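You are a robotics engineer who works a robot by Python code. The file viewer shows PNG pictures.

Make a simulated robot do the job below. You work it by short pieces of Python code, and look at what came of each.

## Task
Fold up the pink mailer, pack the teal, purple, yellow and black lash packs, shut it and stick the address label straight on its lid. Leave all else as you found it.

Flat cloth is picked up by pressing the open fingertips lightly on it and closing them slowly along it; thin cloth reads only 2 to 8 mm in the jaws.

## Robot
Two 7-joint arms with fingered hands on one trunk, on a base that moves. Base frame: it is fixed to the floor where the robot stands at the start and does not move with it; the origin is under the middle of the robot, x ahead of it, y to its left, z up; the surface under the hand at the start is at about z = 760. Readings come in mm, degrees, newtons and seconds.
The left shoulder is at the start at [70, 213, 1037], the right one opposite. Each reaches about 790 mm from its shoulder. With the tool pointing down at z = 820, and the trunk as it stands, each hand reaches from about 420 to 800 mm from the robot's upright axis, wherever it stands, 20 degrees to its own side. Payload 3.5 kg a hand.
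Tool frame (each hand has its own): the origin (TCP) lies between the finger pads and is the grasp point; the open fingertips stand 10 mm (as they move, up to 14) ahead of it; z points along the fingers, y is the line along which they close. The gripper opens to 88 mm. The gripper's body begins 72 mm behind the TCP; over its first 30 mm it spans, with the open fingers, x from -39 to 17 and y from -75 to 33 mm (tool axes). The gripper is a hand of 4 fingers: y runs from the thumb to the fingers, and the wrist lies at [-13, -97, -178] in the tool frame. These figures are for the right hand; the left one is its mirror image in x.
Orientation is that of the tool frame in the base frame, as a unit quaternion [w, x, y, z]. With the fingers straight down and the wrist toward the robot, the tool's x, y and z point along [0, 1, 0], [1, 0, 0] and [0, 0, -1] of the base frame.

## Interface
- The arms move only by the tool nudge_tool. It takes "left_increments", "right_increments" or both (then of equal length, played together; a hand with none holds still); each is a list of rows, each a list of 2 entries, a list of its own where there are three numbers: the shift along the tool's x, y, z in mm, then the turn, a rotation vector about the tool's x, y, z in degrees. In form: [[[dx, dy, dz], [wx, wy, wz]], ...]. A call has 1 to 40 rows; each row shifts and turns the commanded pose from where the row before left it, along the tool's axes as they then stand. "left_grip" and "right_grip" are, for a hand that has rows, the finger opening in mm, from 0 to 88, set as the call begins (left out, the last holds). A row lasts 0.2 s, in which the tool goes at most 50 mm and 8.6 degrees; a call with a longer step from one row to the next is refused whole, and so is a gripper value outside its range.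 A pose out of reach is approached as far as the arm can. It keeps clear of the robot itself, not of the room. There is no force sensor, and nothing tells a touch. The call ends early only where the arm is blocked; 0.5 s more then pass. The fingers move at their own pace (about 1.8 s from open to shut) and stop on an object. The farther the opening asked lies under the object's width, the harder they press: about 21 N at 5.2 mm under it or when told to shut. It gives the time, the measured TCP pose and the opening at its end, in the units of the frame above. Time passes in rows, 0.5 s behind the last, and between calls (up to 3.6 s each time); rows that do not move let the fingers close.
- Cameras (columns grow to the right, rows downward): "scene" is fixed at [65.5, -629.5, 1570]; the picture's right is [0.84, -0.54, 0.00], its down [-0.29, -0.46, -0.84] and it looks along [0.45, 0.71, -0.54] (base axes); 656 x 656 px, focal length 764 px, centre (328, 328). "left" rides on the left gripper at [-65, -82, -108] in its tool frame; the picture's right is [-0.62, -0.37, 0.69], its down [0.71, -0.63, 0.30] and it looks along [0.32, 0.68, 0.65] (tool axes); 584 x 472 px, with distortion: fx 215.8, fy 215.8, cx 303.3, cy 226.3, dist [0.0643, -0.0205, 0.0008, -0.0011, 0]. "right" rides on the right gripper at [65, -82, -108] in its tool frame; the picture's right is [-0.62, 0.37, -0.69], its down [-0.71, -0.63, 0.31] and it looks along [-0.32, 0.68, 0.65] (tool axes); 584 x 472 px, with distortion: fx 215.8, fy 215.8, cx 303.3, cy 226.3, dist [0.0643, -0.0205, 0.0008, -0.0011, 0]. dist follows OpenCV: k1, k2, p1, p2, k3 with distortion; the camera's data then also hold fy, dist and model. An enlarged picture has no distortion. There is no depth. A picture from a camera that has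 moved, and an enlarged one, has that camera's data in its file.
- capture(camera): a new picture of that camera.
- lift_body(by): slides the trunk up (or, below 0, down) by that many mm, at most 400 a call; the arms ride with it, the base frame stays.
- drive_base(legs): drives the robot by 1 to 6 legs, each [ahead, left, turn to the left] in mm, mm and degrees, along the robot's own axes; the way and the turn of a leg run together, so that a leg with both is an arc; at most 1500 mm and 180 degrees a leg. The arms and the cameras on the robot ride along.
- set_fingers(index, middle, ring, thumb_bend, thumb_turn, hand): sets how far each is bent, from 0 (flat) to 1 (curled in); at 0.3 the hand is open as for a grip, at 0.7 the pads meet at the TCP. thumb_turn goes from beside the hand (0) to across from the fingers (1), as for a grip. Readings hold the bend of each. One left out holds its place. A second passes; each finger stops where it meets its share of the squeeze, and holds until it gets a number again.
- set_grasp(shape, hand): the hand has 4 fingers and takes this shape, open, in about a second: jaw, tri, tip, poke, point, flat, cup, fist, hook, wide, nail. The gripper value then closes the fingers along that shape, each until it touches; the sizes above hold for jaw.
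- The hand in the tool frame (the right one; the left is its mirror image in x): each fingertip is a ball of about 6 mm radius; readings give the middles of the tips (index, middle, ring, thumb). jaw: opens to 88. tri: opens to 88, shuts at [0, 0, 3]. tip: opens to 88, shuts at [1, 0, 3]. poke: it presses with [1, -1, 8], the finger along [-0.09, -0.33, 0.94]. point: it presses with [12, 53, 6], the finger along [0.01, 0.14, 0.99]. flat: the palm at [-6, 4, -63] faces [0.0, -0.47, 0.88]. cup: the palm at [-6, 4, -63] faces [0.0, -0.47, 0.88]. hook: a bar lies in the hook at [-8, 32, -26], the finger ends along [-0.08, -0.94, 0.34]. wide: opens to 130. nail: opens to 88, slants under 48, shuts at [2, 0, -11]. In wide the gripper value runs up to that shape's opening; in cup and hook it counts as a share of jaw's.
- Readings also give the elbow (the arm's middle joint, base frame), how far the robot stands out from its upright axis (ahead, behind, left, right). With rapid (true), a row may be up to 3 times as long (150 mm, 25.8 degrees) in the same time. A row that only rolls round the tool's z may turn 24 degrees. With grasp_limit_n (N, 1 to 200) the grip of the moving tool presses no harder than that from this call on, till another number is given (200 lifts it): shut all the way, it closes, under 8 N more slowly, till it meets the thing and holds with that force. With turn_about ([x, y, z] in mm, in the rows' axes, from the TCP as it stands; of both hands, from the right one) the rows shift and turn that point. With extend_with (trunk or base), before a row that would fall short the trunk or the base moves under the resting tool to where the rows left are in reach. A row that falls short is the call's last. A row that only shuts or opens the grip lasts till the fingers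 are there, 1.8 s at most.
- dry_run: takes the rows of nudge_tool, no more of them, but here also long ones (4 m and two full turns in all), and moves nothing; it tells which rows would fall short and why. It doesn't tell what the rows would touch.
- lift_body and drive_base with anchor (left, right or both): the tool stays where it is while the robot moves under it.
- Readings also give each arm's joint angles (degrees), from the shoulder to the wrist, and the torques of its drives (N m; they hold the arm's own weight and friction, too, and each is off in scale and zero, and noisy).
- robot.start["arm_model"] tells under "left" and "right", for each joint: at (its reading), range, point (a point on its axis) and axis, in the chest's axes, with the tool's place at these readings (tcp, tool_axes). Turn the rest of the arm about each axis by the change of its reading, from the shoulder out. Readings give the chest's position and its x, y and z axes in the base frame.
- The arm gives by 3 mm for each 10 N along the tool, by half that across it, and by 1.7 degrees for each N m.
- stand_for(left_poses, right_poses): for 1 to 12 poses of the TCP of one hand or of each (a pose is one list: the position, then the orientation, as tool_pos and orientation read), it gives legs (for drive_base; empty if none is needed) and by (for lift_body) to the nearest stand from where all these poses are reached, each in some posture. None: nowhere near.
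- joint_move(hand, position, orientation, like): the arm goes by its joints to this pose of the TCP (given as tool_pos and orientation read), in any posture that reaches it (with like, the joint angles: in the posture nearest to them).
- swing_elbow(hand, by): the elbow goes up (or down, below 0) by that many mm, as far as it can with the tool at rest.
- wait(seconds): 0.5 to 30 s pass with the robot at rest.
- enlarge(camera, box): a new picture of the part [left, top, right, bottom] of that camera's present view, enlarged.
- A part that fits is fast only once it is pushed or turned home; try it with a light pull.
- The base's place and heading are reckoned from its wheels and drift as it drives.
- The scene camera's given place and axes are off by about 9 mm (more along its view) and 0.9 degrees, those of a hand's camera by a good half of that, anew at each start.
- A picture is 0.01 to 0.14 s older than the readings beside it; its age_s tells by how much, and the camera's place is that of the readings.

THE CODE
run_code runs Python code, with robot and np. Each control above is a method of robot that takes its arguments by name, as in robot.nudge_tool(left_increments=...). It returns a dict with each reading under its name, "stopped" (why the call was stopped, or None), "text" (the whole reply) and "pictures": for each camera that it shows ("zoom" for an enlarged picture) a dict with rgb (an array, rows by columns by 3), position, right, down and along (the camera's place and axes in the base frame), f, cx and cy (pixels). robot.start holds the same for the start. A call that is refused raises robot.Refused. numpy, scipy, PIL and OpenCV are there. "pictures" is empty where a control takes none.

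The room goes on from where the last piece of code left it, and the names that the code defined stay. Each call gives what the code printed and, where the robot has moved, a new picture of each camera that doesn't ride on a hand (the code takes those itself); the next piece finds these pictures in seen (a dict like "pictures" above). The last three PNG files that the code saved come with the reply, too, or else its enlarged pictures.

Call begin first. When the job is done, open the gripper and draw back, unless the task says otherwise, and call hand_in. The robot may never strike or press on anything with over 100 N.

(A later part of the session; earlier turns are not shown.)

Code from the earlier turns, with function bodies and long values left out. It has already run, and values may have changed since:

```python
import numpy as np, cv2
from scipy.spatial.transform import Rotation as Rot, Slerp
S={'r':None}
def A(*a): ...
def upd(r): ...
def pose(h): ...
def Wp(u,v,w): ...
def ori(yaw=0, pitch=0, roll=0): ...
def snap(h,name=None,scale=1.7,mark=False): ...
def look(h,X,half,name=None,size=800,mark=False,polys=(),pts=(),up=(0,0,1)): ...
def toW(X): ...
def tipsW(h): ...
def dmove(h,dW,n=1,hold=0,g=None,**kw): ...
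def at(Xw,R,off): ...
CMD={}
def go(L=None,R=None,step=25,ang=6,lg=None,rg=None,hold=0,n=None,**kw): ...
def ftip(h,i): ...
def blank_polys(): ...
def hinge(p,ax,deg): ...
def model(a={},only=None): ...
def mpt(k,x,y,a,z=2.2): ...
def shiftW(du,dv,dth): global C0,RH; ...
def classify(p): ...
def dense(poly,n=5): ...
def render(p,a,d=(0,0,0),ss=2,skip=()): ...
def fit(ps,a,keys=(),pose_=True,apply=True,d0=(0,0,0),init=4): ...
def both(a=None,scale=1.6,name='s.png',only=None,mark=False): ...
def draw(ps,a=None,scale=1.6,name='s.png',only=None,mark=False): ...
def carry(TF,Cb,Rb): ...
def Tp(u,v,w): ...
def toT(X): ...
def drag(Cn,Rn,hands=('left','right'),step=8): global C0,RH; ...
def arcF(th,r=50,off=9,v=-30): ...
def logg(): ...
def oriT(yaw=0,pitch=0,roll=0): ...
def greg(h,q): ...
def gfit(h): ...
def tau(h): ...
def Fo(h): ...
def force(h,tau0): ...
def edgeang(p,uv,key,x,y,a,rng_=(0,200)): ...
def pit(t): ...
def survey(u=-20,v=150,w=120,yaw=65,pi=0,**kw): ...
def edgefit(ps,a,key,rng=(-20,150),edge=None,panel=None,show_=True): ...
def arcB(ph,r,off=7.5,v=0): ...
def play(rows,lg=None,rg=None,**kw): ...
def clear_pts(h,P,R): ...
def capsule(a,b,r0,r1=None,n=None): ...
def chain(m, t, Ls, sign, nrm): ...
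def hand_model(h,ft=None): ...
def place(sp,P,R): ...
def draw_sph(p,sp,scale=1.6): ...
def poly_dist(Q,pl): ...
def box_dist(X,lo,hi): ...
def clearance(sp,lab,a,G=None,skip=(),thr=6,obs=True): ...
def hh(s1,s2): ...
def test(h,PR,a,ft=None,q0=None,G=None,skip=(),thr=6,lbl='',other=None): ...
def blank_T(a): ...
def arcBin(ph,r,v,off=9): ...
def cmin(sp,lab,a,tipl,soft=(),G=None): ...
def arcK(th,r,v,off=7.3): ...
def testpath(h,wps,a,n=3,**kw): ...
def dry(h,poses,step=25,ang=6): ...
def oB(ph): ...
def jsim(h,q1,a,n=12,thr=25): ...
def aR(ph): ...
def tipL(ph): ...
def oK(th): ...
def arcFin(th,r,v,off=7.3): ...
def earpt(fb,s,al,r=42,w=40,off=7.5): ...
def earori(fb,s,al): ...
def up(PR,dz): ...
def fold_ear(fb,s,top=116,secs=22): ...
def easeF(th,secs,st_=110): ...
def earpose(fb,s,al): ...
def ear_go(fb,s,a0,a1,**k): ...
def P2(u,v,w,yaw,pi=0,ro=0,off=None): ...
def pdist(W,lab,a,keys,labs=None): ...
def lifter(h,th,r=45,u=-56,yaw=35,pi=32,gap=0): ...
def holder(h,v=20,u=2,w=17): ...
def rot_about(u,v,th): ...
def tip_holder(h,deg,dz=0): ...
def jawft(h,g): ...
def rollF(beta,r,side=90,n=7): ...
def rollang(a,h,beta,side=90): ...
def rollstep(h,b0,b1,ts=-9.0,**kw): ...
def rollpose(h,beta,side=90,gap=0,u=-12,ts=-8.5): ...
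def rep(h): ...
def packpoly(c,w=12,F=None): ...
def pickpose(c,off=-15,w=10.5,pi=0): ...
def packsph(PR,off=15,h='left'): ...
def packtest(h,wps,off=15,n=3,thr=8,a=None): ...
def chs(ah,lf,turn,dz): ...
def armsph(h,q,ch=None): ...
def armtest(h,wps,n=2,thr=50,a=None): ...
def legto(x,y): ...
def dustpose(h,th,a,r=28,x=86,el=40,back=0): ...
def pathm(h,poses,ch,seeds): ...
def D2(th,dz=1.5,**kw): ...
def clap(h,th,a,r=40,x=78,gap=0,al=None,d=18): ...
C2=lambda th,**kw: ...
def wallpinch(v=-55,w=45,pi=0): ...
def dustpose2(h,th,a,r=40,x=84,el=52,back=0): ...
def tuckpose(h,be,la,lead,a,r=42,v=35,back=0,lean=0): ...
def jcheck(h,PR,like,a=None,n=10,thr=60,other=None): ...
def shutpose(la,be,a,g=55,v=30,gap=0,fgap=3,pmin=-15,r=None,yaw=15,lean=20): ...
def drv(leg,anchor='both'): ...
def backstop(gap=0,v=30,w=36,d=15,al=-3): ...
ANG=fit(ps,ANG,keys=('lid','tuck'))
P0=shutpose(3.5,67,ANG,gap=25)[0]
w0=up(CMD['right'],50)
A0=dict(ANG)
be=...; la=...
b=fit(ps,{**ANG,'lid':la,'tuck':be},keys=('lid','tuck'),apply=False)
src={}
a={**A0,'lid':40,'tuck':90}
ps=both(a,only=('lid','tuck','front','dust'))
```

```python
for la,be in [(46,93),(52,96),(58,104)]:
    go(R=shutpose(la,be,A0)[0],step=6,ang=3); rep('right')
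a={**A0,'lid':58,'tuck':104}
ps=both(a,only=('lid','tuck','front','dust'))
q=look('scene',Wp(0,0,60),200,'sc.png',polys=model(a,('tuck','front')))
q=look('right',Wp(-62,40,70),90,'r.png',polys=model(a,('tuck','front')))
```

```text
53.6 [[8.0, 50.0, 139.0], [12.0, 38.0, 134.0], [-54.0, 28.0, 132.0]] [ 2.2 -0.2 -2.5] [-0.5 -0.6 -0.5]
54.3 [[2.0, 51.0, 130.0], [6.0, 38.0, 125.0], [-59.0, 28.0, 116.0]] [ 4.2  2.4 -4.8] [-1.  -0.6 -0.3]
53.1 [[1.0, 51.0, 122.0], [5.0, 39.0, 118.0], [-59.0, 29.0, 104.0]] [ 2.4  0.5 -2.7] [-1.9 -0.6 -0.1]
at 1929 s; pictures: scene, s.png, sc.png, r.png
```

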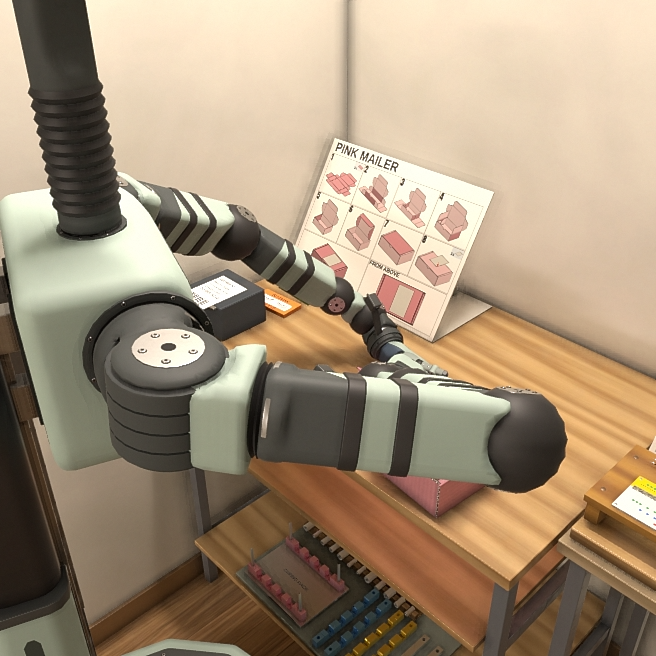

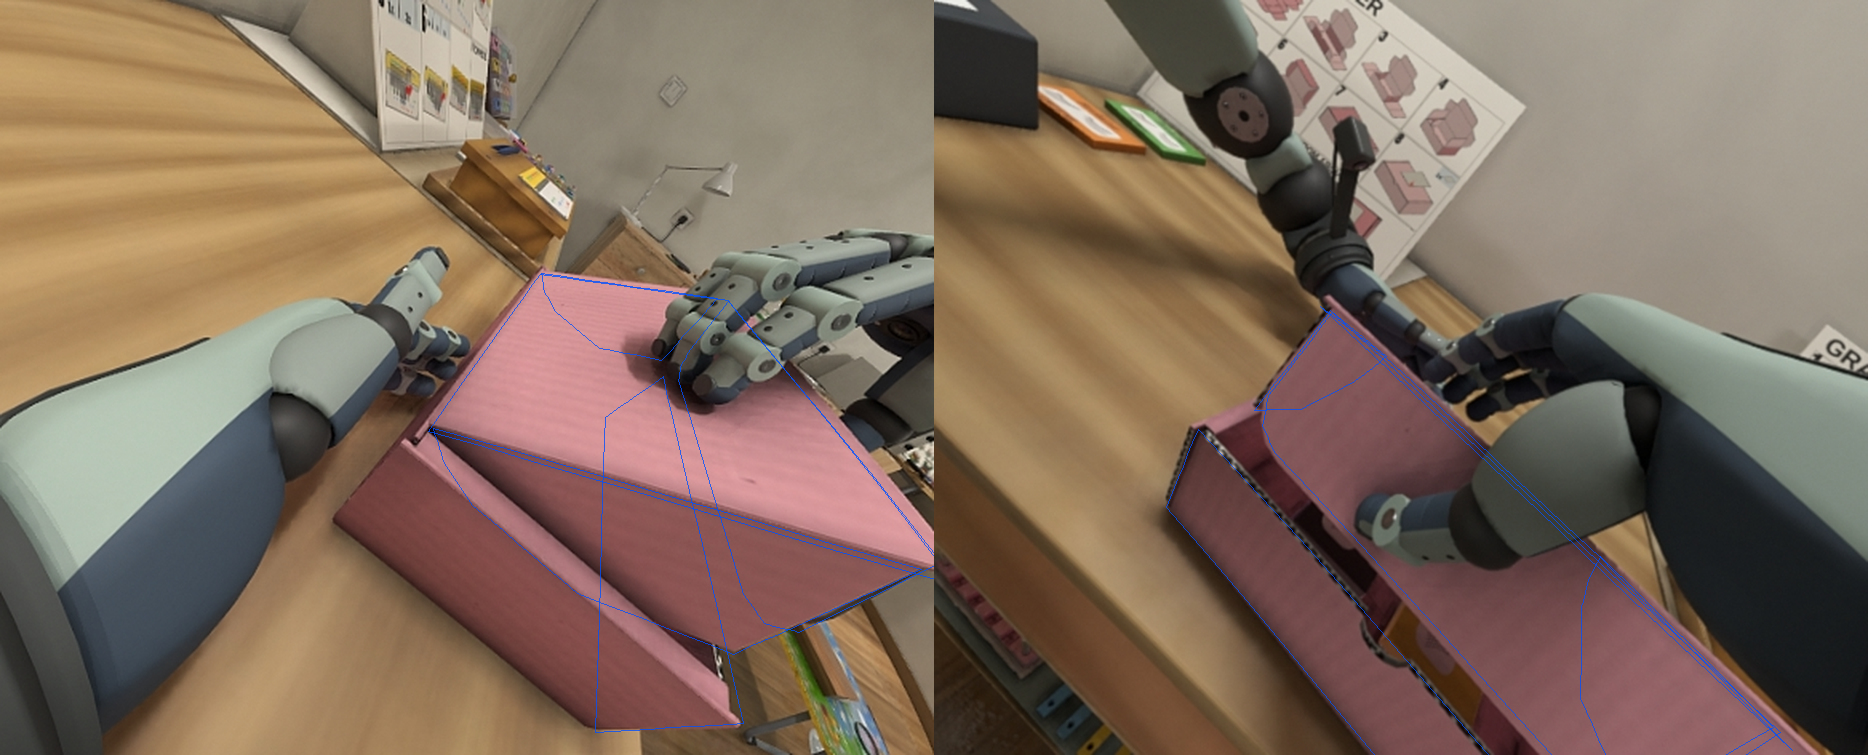

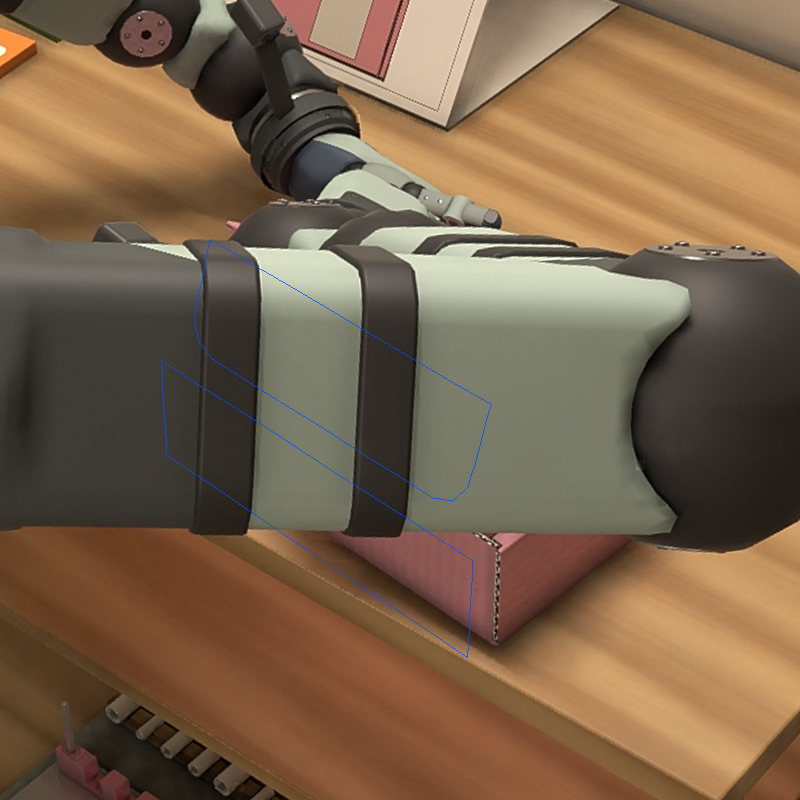

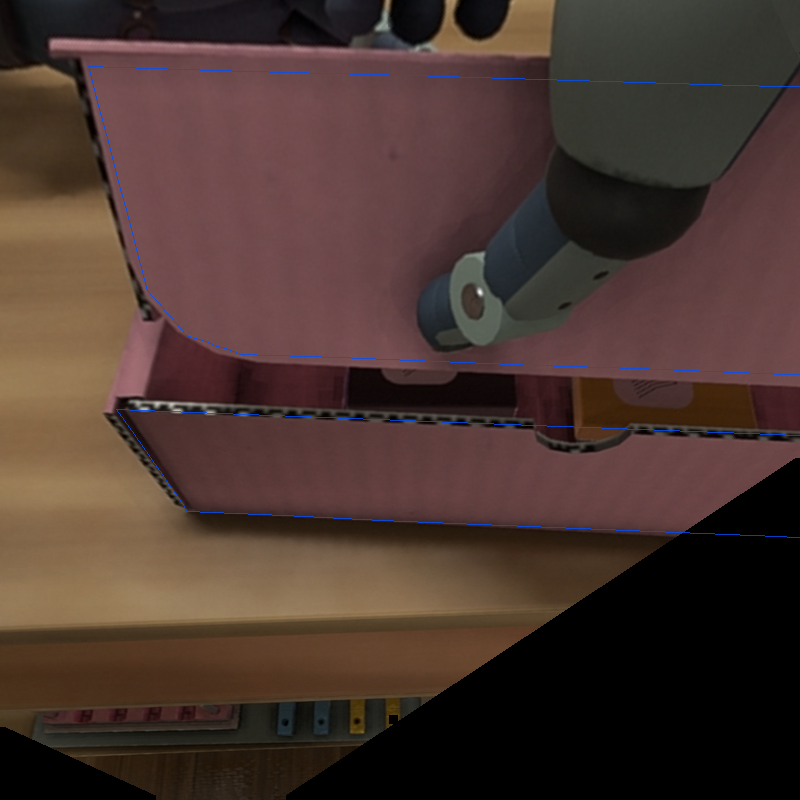

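```python
b=fit(ps,a,keys=('lid','tuck'),apply=False)
for la,be in [(55,100),(56,103),(57,100),(58,104)]:
    aa={**A0,'lid':la,'tuck':be}; T=blank_T(aa)
    th=np.linalg.inv(T['tuck'])@np.r_[tipsW('right')[3],1]
    fl=np.c_[tipsW('right')[:3],np.ones(3)]@np.linalg.inv(T['lid']).T
    print(la,be,'tip',mpt('tuck',257.5+58,30,aa,1.2).round(),'thumb in tuck',th[:3].round(1),'fingers z',fl[:,2].round(1))
print(blank_polys()['tuck'],blank_polys()['lid'])
draw(ps,b,1.6,'s.png',('lid','tuck','front','dust'),False)
```

```text
fit 12651 -> 9695 d [ 0.3 -1.8 -0.3] {'lid': 57, 'tuck': 109}
55 100 tip [-61.  30.  88.] thumb in tuck [300.1  29.4  -4.4] fingers z [-6.1 -5.  -7.9]
56 103 tip [-58.  30.  84.] thumb in tuck [297.4  29.4  -6.8] fingers z [-7.7 -6.5 -9.3]
57 100 tip [-62.  30.  83.] thumb in tuck [295.5  29.4  -5. ] fingers z [ -9.2  -7.9 -10.6]
58 104 tip [-58.  30.  79.] thumb in tuck [292.6  29.4  -7.7] fingers z [-10.7  -9.3 -12. ]
[(257.5, -92), (300, -92), (311, -86), (315.5, -75), (315.5, 75), (311, 86), (300, 92), (257.5, 92)] [(129.7, -96.5), (257.5, -96.5), (257.5, 96.5), (129.7, 96.5)]
at 1929 s; pictures: s.png
```

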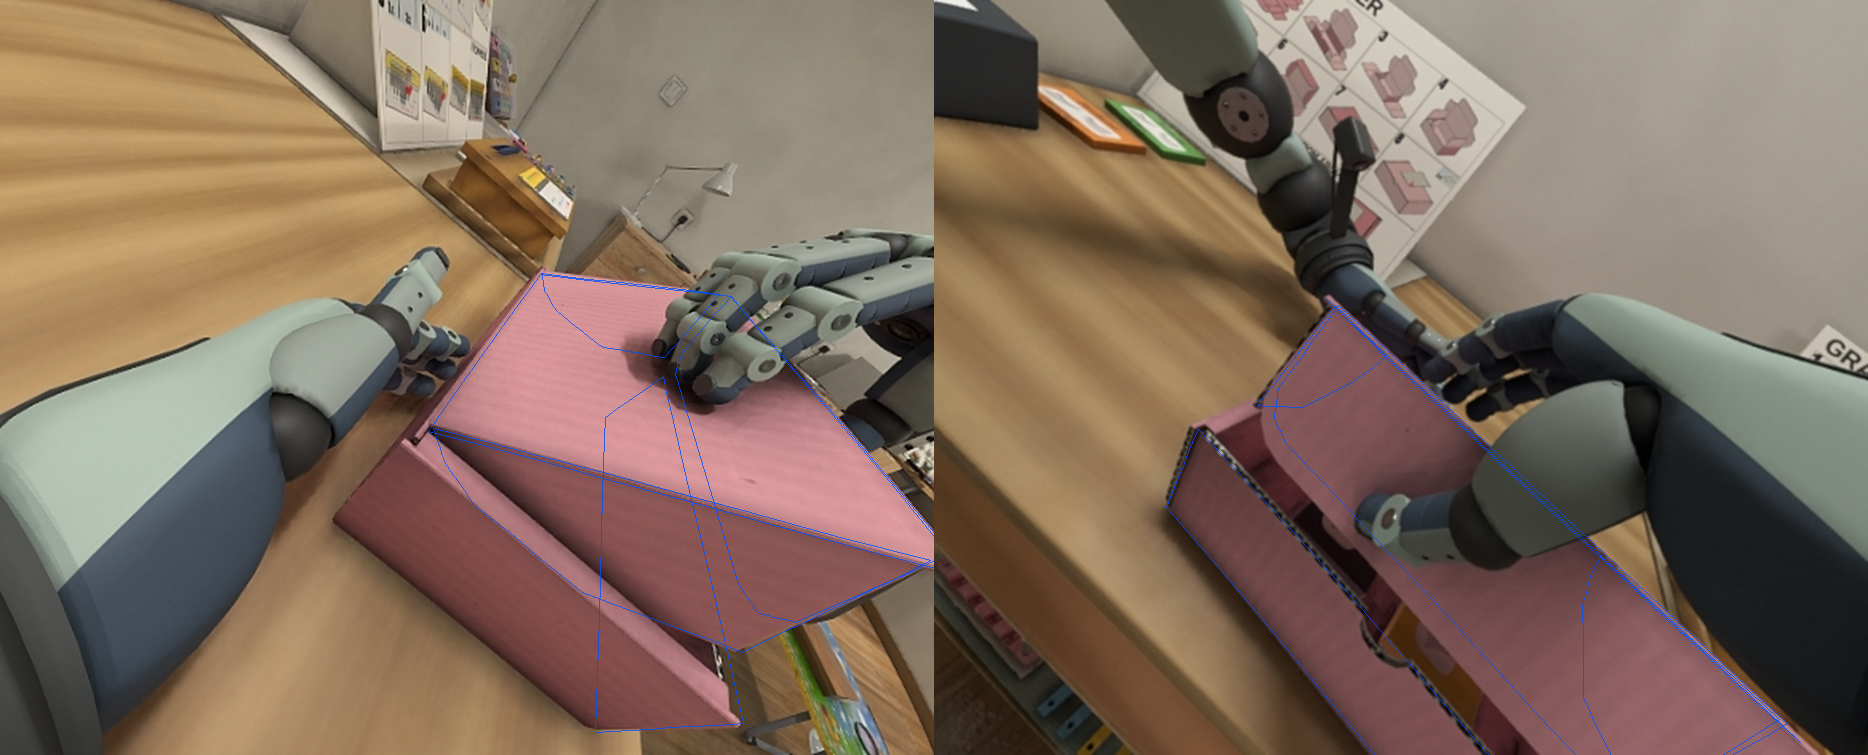

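```python
for la,be in [(62,107),(66,108)]:
    go(R=shutpose(la,be,A0)[0],step=5,ang=3); rep('right')
a={**A0,'lid':65,'tuck':105}
ps=both(a,only=('lid','tuck','front','dust'))
q=look('right',Wp(-62,0,70),130,'r.png',polys=model(a,('tuck','front')))
```

```text
57.1 [[-0.0, 48.0, 115.0], [4.0, 36.0, 110.0], [-61.0, 27.0, 91.0]] [ 3.9  1.4 -3.2] [-2.3 -0.5  0.3]
52.8 [[-2.0, 52.0, 108.0], [3.0, 39.0, 103.0], [-60.0, 31.0, 82.0]] [ 5.1  2.5 -3.8] [-2.9 -0.9 -0.6]
at 1931 s; pictures: scene, s.png, r.png
```

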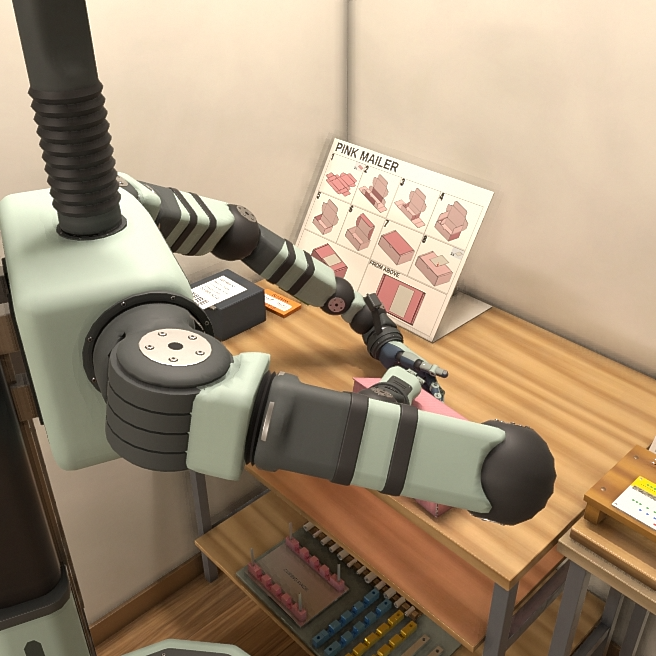

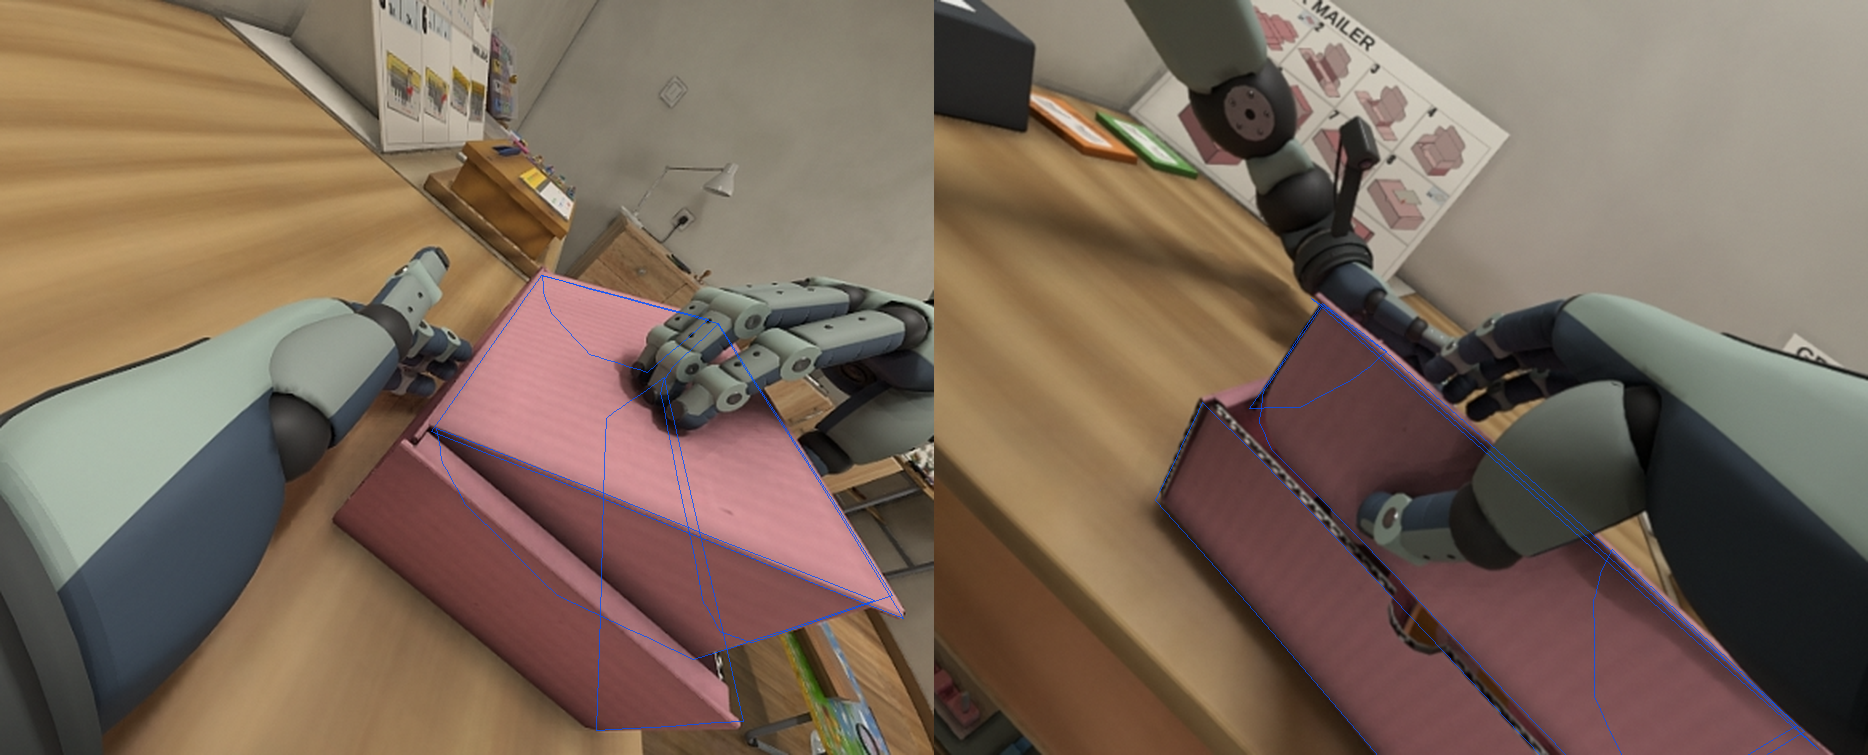

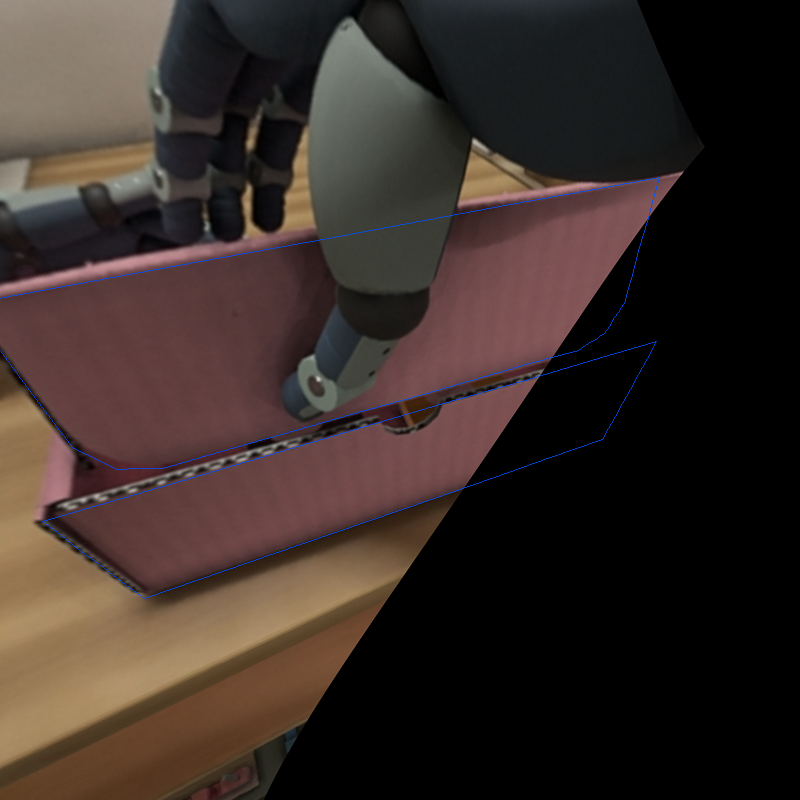

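```python
for la,be in [(71,108)]:
    go(R=shutpose(la,be,A0)[0],step=4,ang=3); rep('right')
a={**A0,'lid':70,'tuck':104}
ps=both(a,only=('lid','tuck','front','dust'))
q=look('right',Wp(-62,0,70),130,'r.png',polys=model(a,('tuck','front')))
print(shutpose(71,108,A0)[1:], toW(pose('right')[0]))
```

```text
55.0 [[-7.0, 48.0, 103.0], [-1.0, 36.0, 100.0], [-61.0, 29.0, 72.0]] [ 5.1  2.8 -5. ] [-2.4 -1.2  0.4]
(np.float64(27.46328410342808), np.float64(36.11744022013519)) [-34.5  35.1  88.8]
at 1932 s; pictures: scene, s.png, r.png
```

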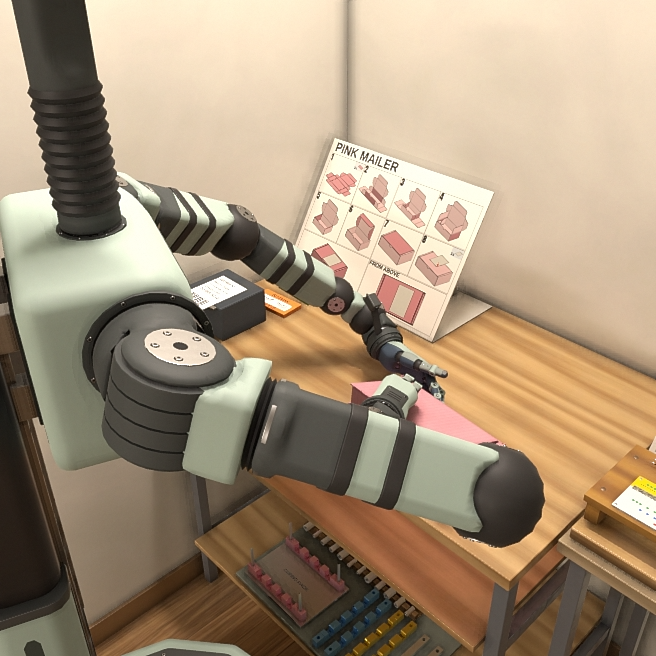

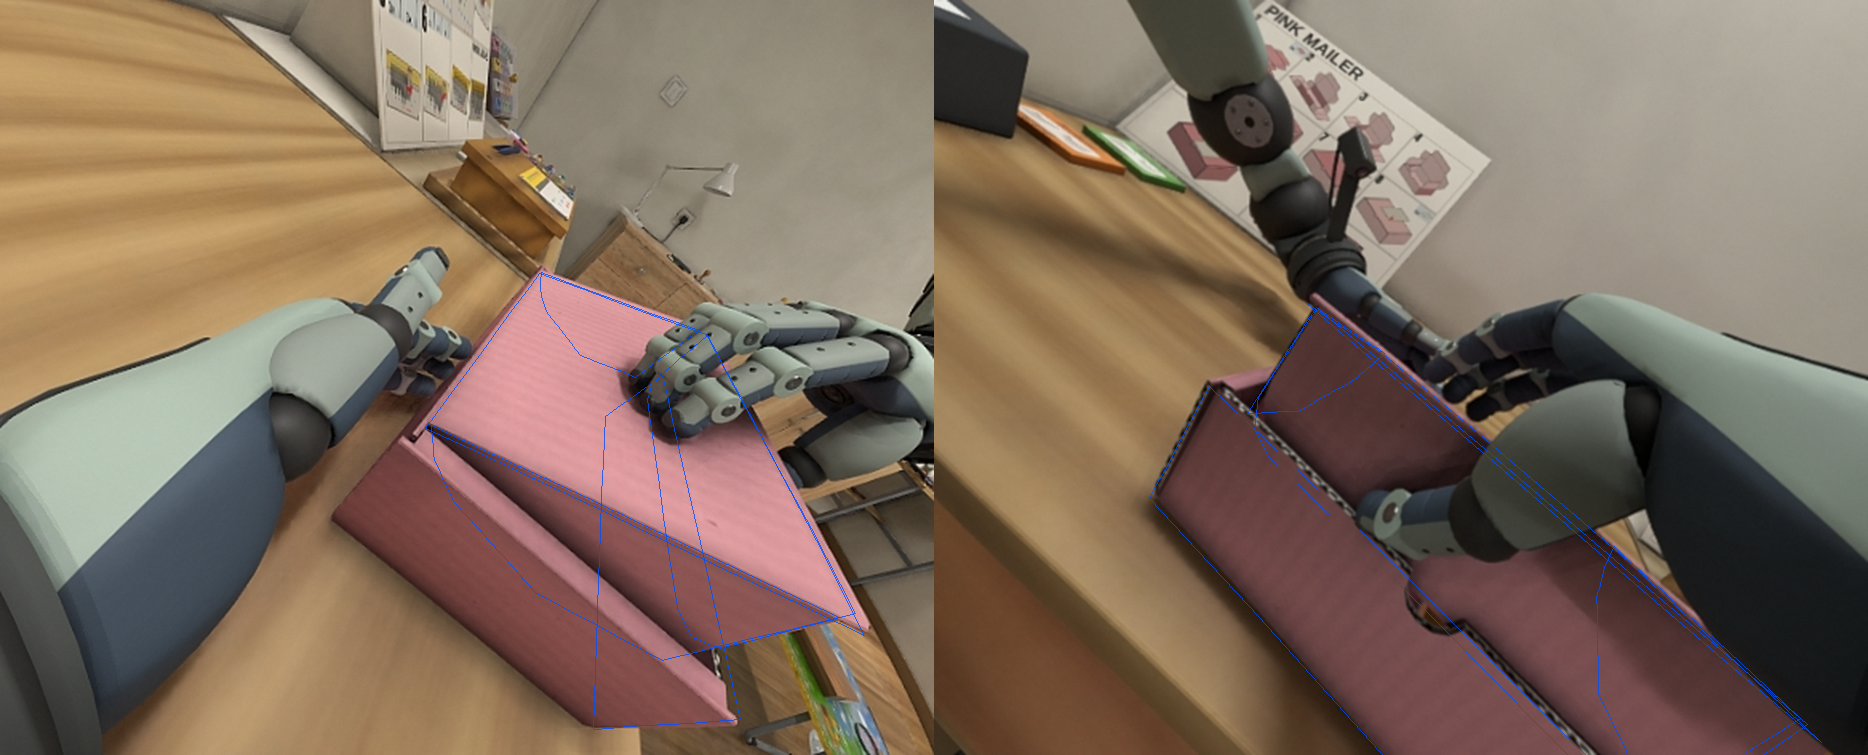

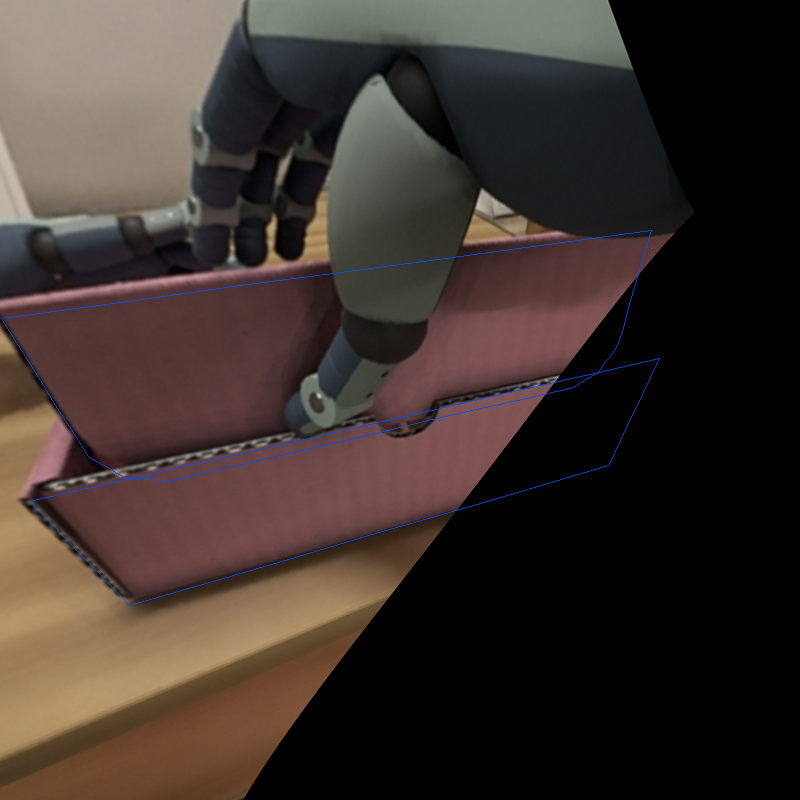

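```python
ft55=jawft('right',55)
Pc,Rc=CMD['right']; Fm=toW(Pc+Rc@ft55[1]); print('cmd finger',Fm, toW(Pc+Rc@ft55[0]),toW(Pc+Rc@ft55[2]))
def lidR(pi,yaw=15,lean=20): return ori(yaw,pi,0)@Rot.from_rotvec([0,np.radians(lean),0]).as_matrix()
def lidpress(la,pi,s=72,v=38,yaw=15,lean=20,g=55,pen=0):
    T=blank_T({**A0,'lid':la}); R=lidR(pi,yaw,lean); ft=jawft('right',g); Li=np.linalg.inv(T['lid'])
    X=(T['lid']@A(129.7+s,v,1.2-7+pen,1))[:3]; P,R=at(X,R,ft[1])
    l=np.c_[toW(P+ft[:3]@R.T),np.ones(3)]@Li.T
    dz=l[:,2].max()-l[1,2]
    X=(T['lid']@A(129.7+s,v,1.2-7+pen-dz,1))[:3]
    return at(X,R,ft[1])
print((np.linalg.inv(blank_T({**A0,'lid':70})['lid'])@np.r_[Fm,1])[:3]-A(129.7,0,0))
q=None
for la,pi in [(71,24),(72,18),(73,10),(75,4),(82,2),(91,0)]:
    PR=lidpress(la,pi,s=78,v=37)
    q,W=test('right',PR,{**A0,'lid':la,'tuck':98},ft55,q,lbl=f'{la} {pi}')
    print('   ',toW(PR[0]+ft55@PR[1].T).round().tolist())
```

```text
cmd finger [ -0.2  37.8 100.2] [ -5.8  49.9 104.4] [ 5.2 24.6 98.9]
[76.6 37.8 -7.8]
71 24 r e0 m27 [76, 31, 55, 117, -22, 39, -86] {'t3/tuck': -2, 't1/lid': 0, 't3/front': 1, 't2/lid': 1, 't0/lid': 2} 
    [[-8.0, 49.0, 102.0], [-3.0, 37.0, 98.0], [2.0, 24.0, 96.0], [-66.0, 29.0, 74.0]]
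72 18 r e0 m27 [81, 31, 58, 117, -8, 40, -73] {'t1/lid': 0, 't2/lid': 0, 't3/tuck': 2, 't0/lid': 3} 
    [[-8.0, 49.0, 101.0], [-3.0, 37.0, 96.0], [2.0, 24.0, 95.0], [-68.0, 28.0, 79.0]]
73 10 r e0 m28 [86, 28, 62, 116, 11, 36, -55] {'t1/lid': 0, 't2/lid': 0, 't0/lid': 3, 't3/tuck': 6} 
    [[-8.0, 49.0, 100.0], [-4.0, 37.0, 95.0], [1.0, 24.0, 93.0], [-70.0, 28.0, 87.0]]
75 4 r e0 m30 [89, 26, 64, 114, 22, 31, -45] {'t1/lid': 0, 't2/lid': 0, 't0/lid': 4} 
    [[-9.0, 50.0, 98.0], [-5.0, 37.0, 93.0], [-0.0, 24.0, 91.0], [-72.0, 28.0, 92.0]]
82 2 r e0 m31 [89, 25, 64, 113, 24, 30, -43] {'t2/lid': 0, 't1/lid': 1, 't0/lid': 5} 
    [[-11.0, 50.0, 89.0], [-8.0, 37.0, 85.0], [-3.0, 24.0, 83.0], [-75.0, 28.0, 86.0]]
91 0 r e0 m32 [88, 24, 64, 112, 25, 29, -42] {'t2/lid': 0, 't1/lid': 2} 
    [[-13.0, 50.0, 78.0], [-10.0, 37.0, 73.0], [-5.0, 24.0, 71.0], [-77.0, 28.0, 77.0]]
at 1932 s; pictures: none, as the robot has not moved
```

```python
for la,pi in [(71.5,23),(73,16),(75,8),(78,3)]:
    go(R=lidpress(la,pi,s=77,v=37.5),step=4,ang=3); rep('right')
a={**A0,'lid':77,'tuck':95}
ps=both(a,only=('lid','tuck','front','dust'))
q=look('right',Wp(-62,0,70),130,'r.png',polys=model(a,('tuck','front')))
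```

```text
54.2 [[-6.0, 50.0, 101.0], [1.0, 38.0, 98.0], [-65.0, 28.0, 73.0]] [ 1.6  0.6 -4.2] [-2.   0.9 -0.8]
55.1 [[-8.0, 49.0, 101.0], [-1.0, 36.0, 97.0], [-66.0, 29.0, 80.0]] [ 0.9  2.3 -6. ] [-0.5 -0.4  0. ]
55.2 [[-8.0, 49.0, 98.0], [-2.0, 36.0, 94.0], [-70.0, 27.0, 86.0]] [ 0.1  2.  -5.7] [-0.2 -0.   0. ]
55.6 [[-10.0, 50.0, 94.0], [-4.0, 37.0, 90.0], [-73.0, 28.0, 89.0]] [-0.2  1.6 -5.8] [-0.3 -0.7 -0.5]
at 1936 s; pictures: scene, s.png, r.png
```

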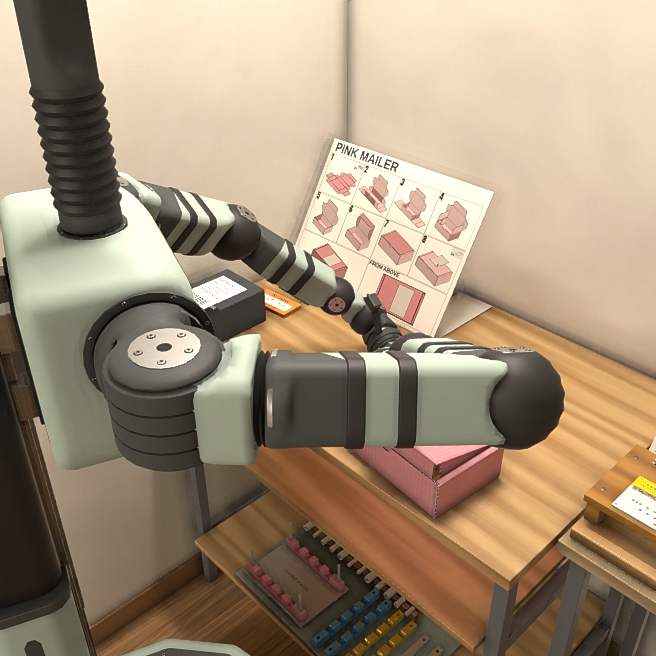

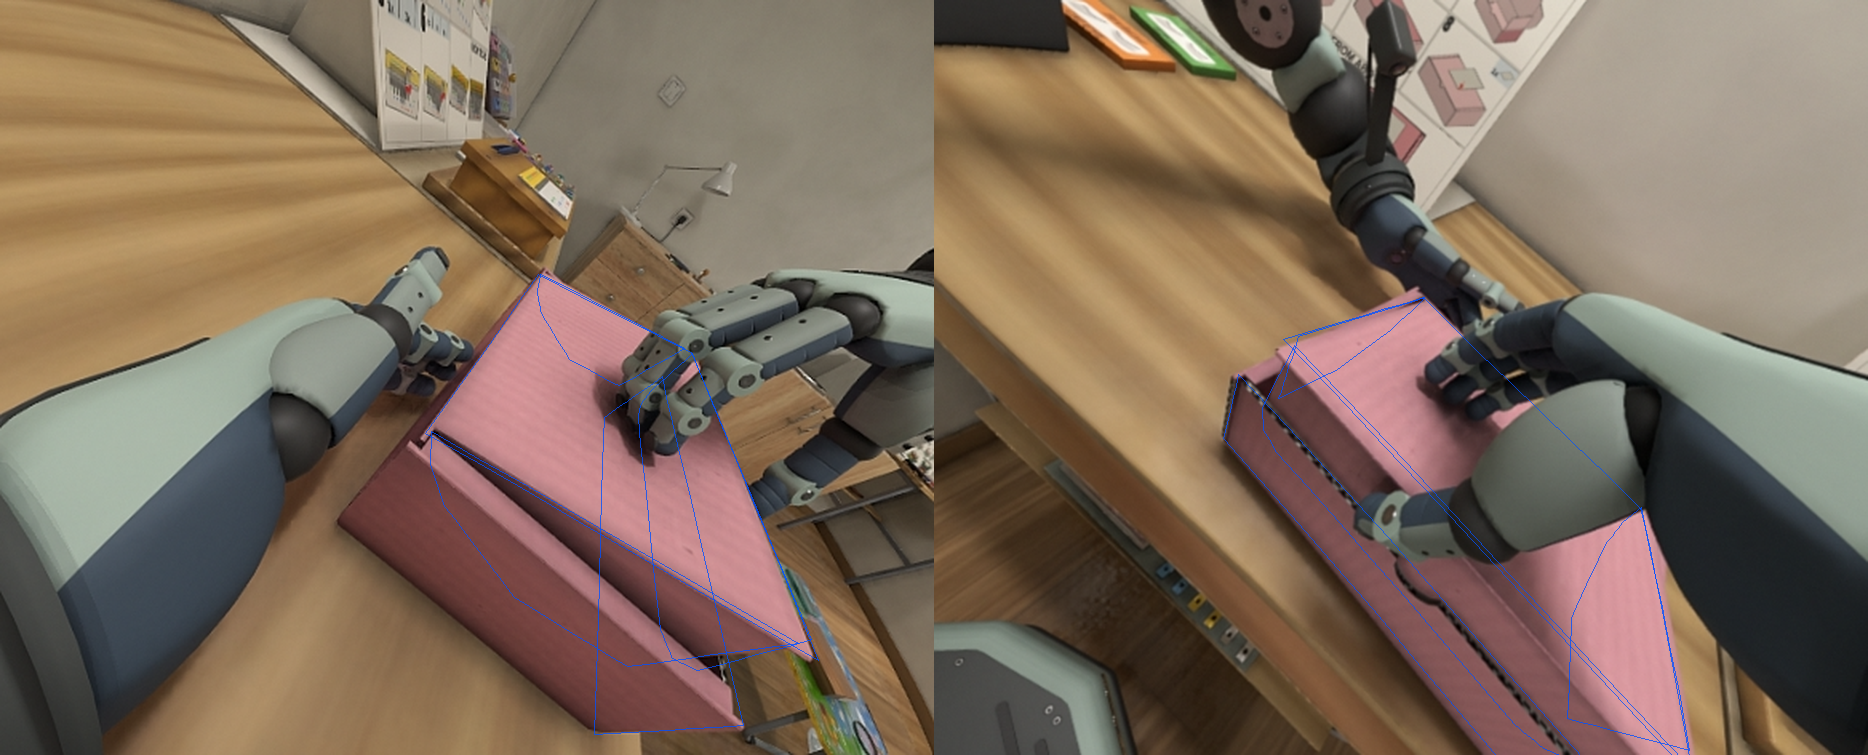

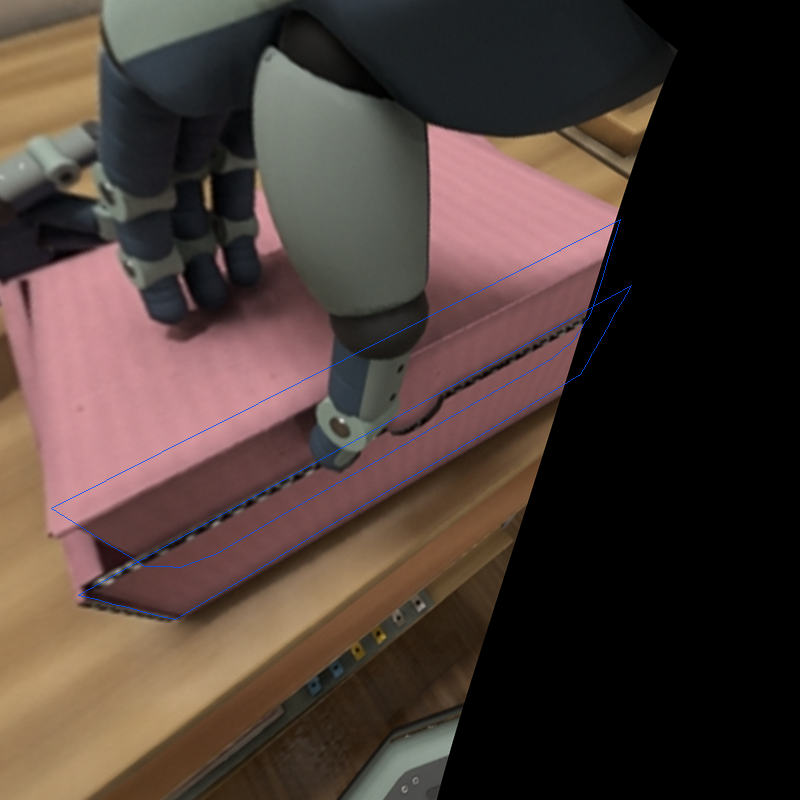

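```python
for la,pi in [(81,1),(84,-1),(87,-3),(89,-4),(91,-4)]:
    go(R=lidpress(la,pi,s=77,v=37.5),step=3,ang=3); rep('right')
    if abs(Fo('right')[2])>18: break
a={**A0,'lid':91,'tuck':90}
ps=both(a,only=('lid',))
q=look('right',Wp(-62,0,70),130,'r.png')
q=look('left',Wp(0,60,65),100,'l.png')
```

```text
55.5 [[-10.0, 49.0, 92.0], [-7.0, 36.0, 88.0], [-73.0, 27.0, 89.0]] [ 0.1  2.1 -8. ] [-0.5 -0.6 -0.3]
55.1 [[-10.0, 51.0, 88.0], [-6.0, 38.0, 84.0], [-73.0, 29.0, 88.0]] [  1.7   3.6 -10.7] [-0.4 -0.6 -0.2]
55.7 [[-12.0, 49.0, 86.0], [-8.0, 36.0, 82.0], [-75.0, 27.0, 87.0]] [-1.9  1.1 -5.8] [-0.2 -0.7 -0.2]
55.6 [[-11.0, 49.0, 81.0], [-8.0, 36.0, 77.0], [-74.0, 28.0, 84.0]] [-2.   0.3 -4.2] [-0.5 -0.5 -0.3]
55.6 [[-12.0, 49.0, 81.0], [-9.0, 36.0, 77.0], [-75.0, 28.0, 84.0]] [-0.   2.6 -9.4] [-0.4 -0.6 -0.1]
at 1939 s; pictures: scene, s.png, r.png, l.png
```

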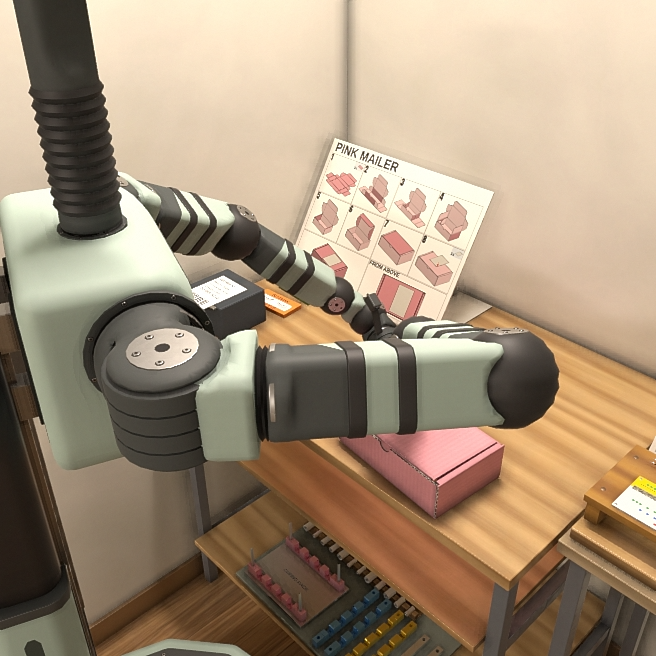

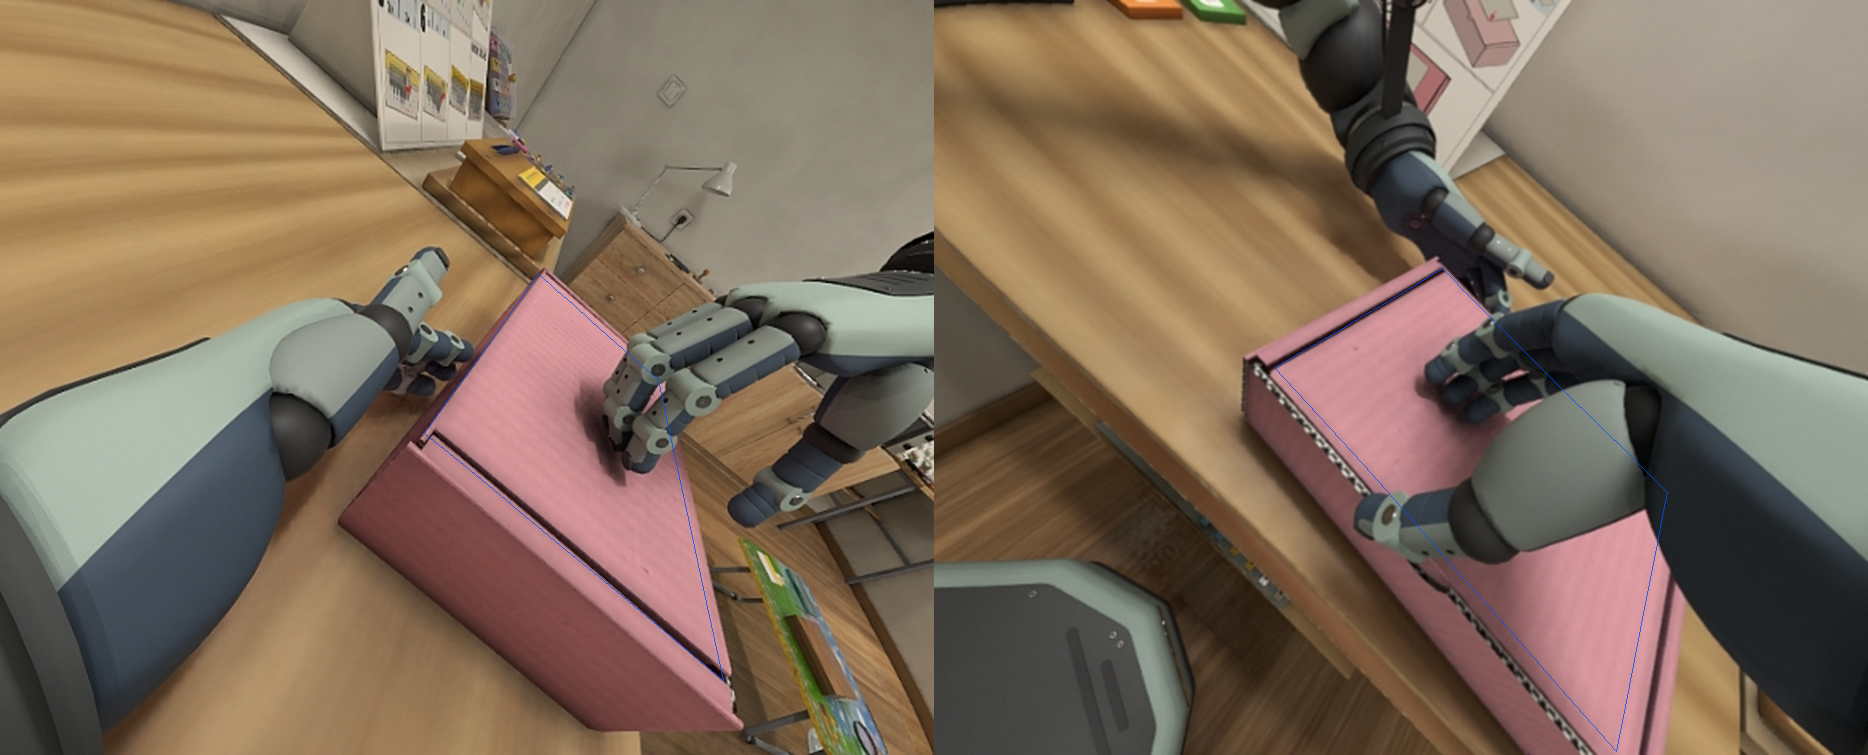

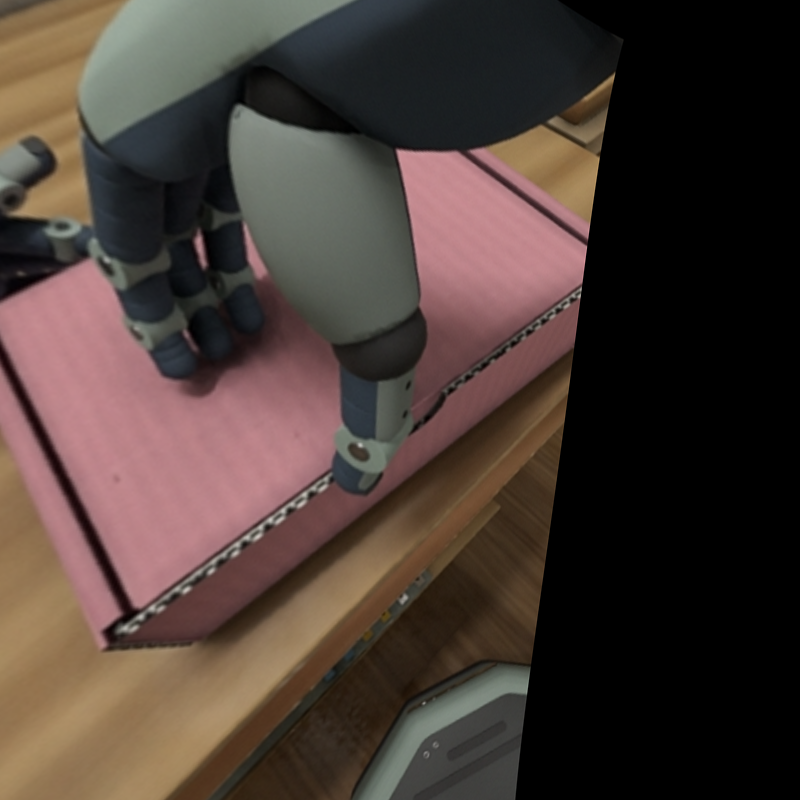

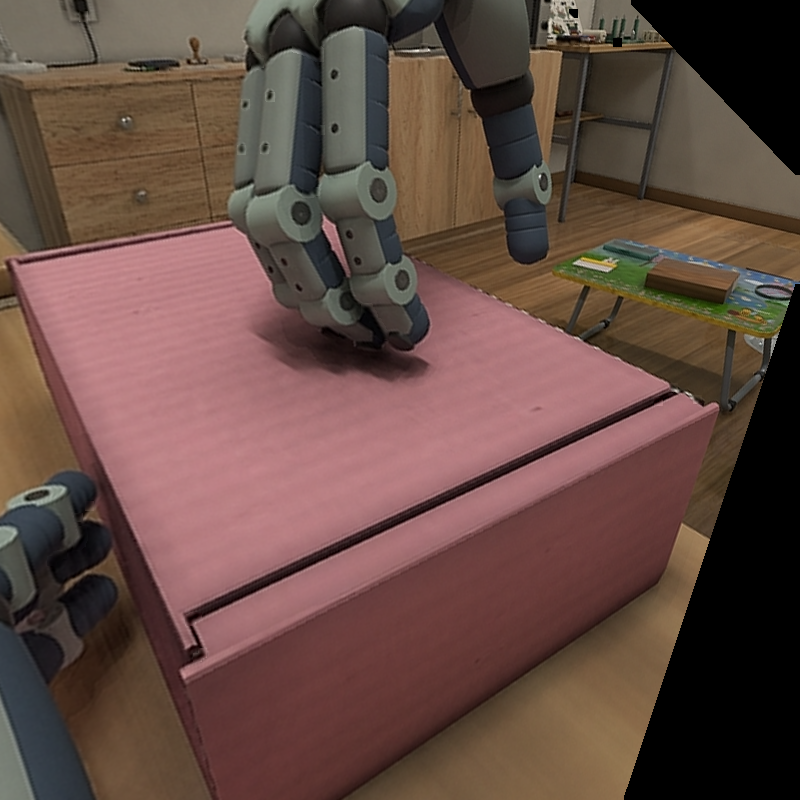

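```python
for k in range(2):
    dmove('right',(0,0,-1)); rep('right')
print(tipsW('right'))
upd(robot.wait(seconds=30)); rep('right'); print(tipsW('right'))
q=look('left',Wp(0,60,65),100,'l.png')
```

```text
55.6 [[-12.0, 50.0, 77.0], [-9.0, 37.0, 73.0], [-75.0, 28.0, 80.0]] [ 0.4  2.  -5.1] [-0.4 -0.9 -0.3]
55.6 [[-12.0, 50.0, 77.0], [-9.0, 37.0, 73.0], [-75.0, 28.0, 80.0]] [ 1.1  2.6 -7. ] [-1.1 -0.7 -0.3]
[[-11.7  50.1  77. ]
 [ -8.7  36.8  72.6]
 [ -4.4  23.4  70.8]
 [-74.8  28.4  79.7]]
55.6 [[-12.0, 50.0, 77.0], [-9.0, 37.0, 73.0], [-75.0, 29.0, 80.0]] [ 0.7  1.5 -5.8] [-0.4 -0.5 -0.3]
[[-12.   50.   77.2]
 [ -9.   36.7  72.8]
 [ -4.7  23.9  70.6]
 [-75.1  28.6  79.8]]
at 1970 s; pictures: scene, l.png
```

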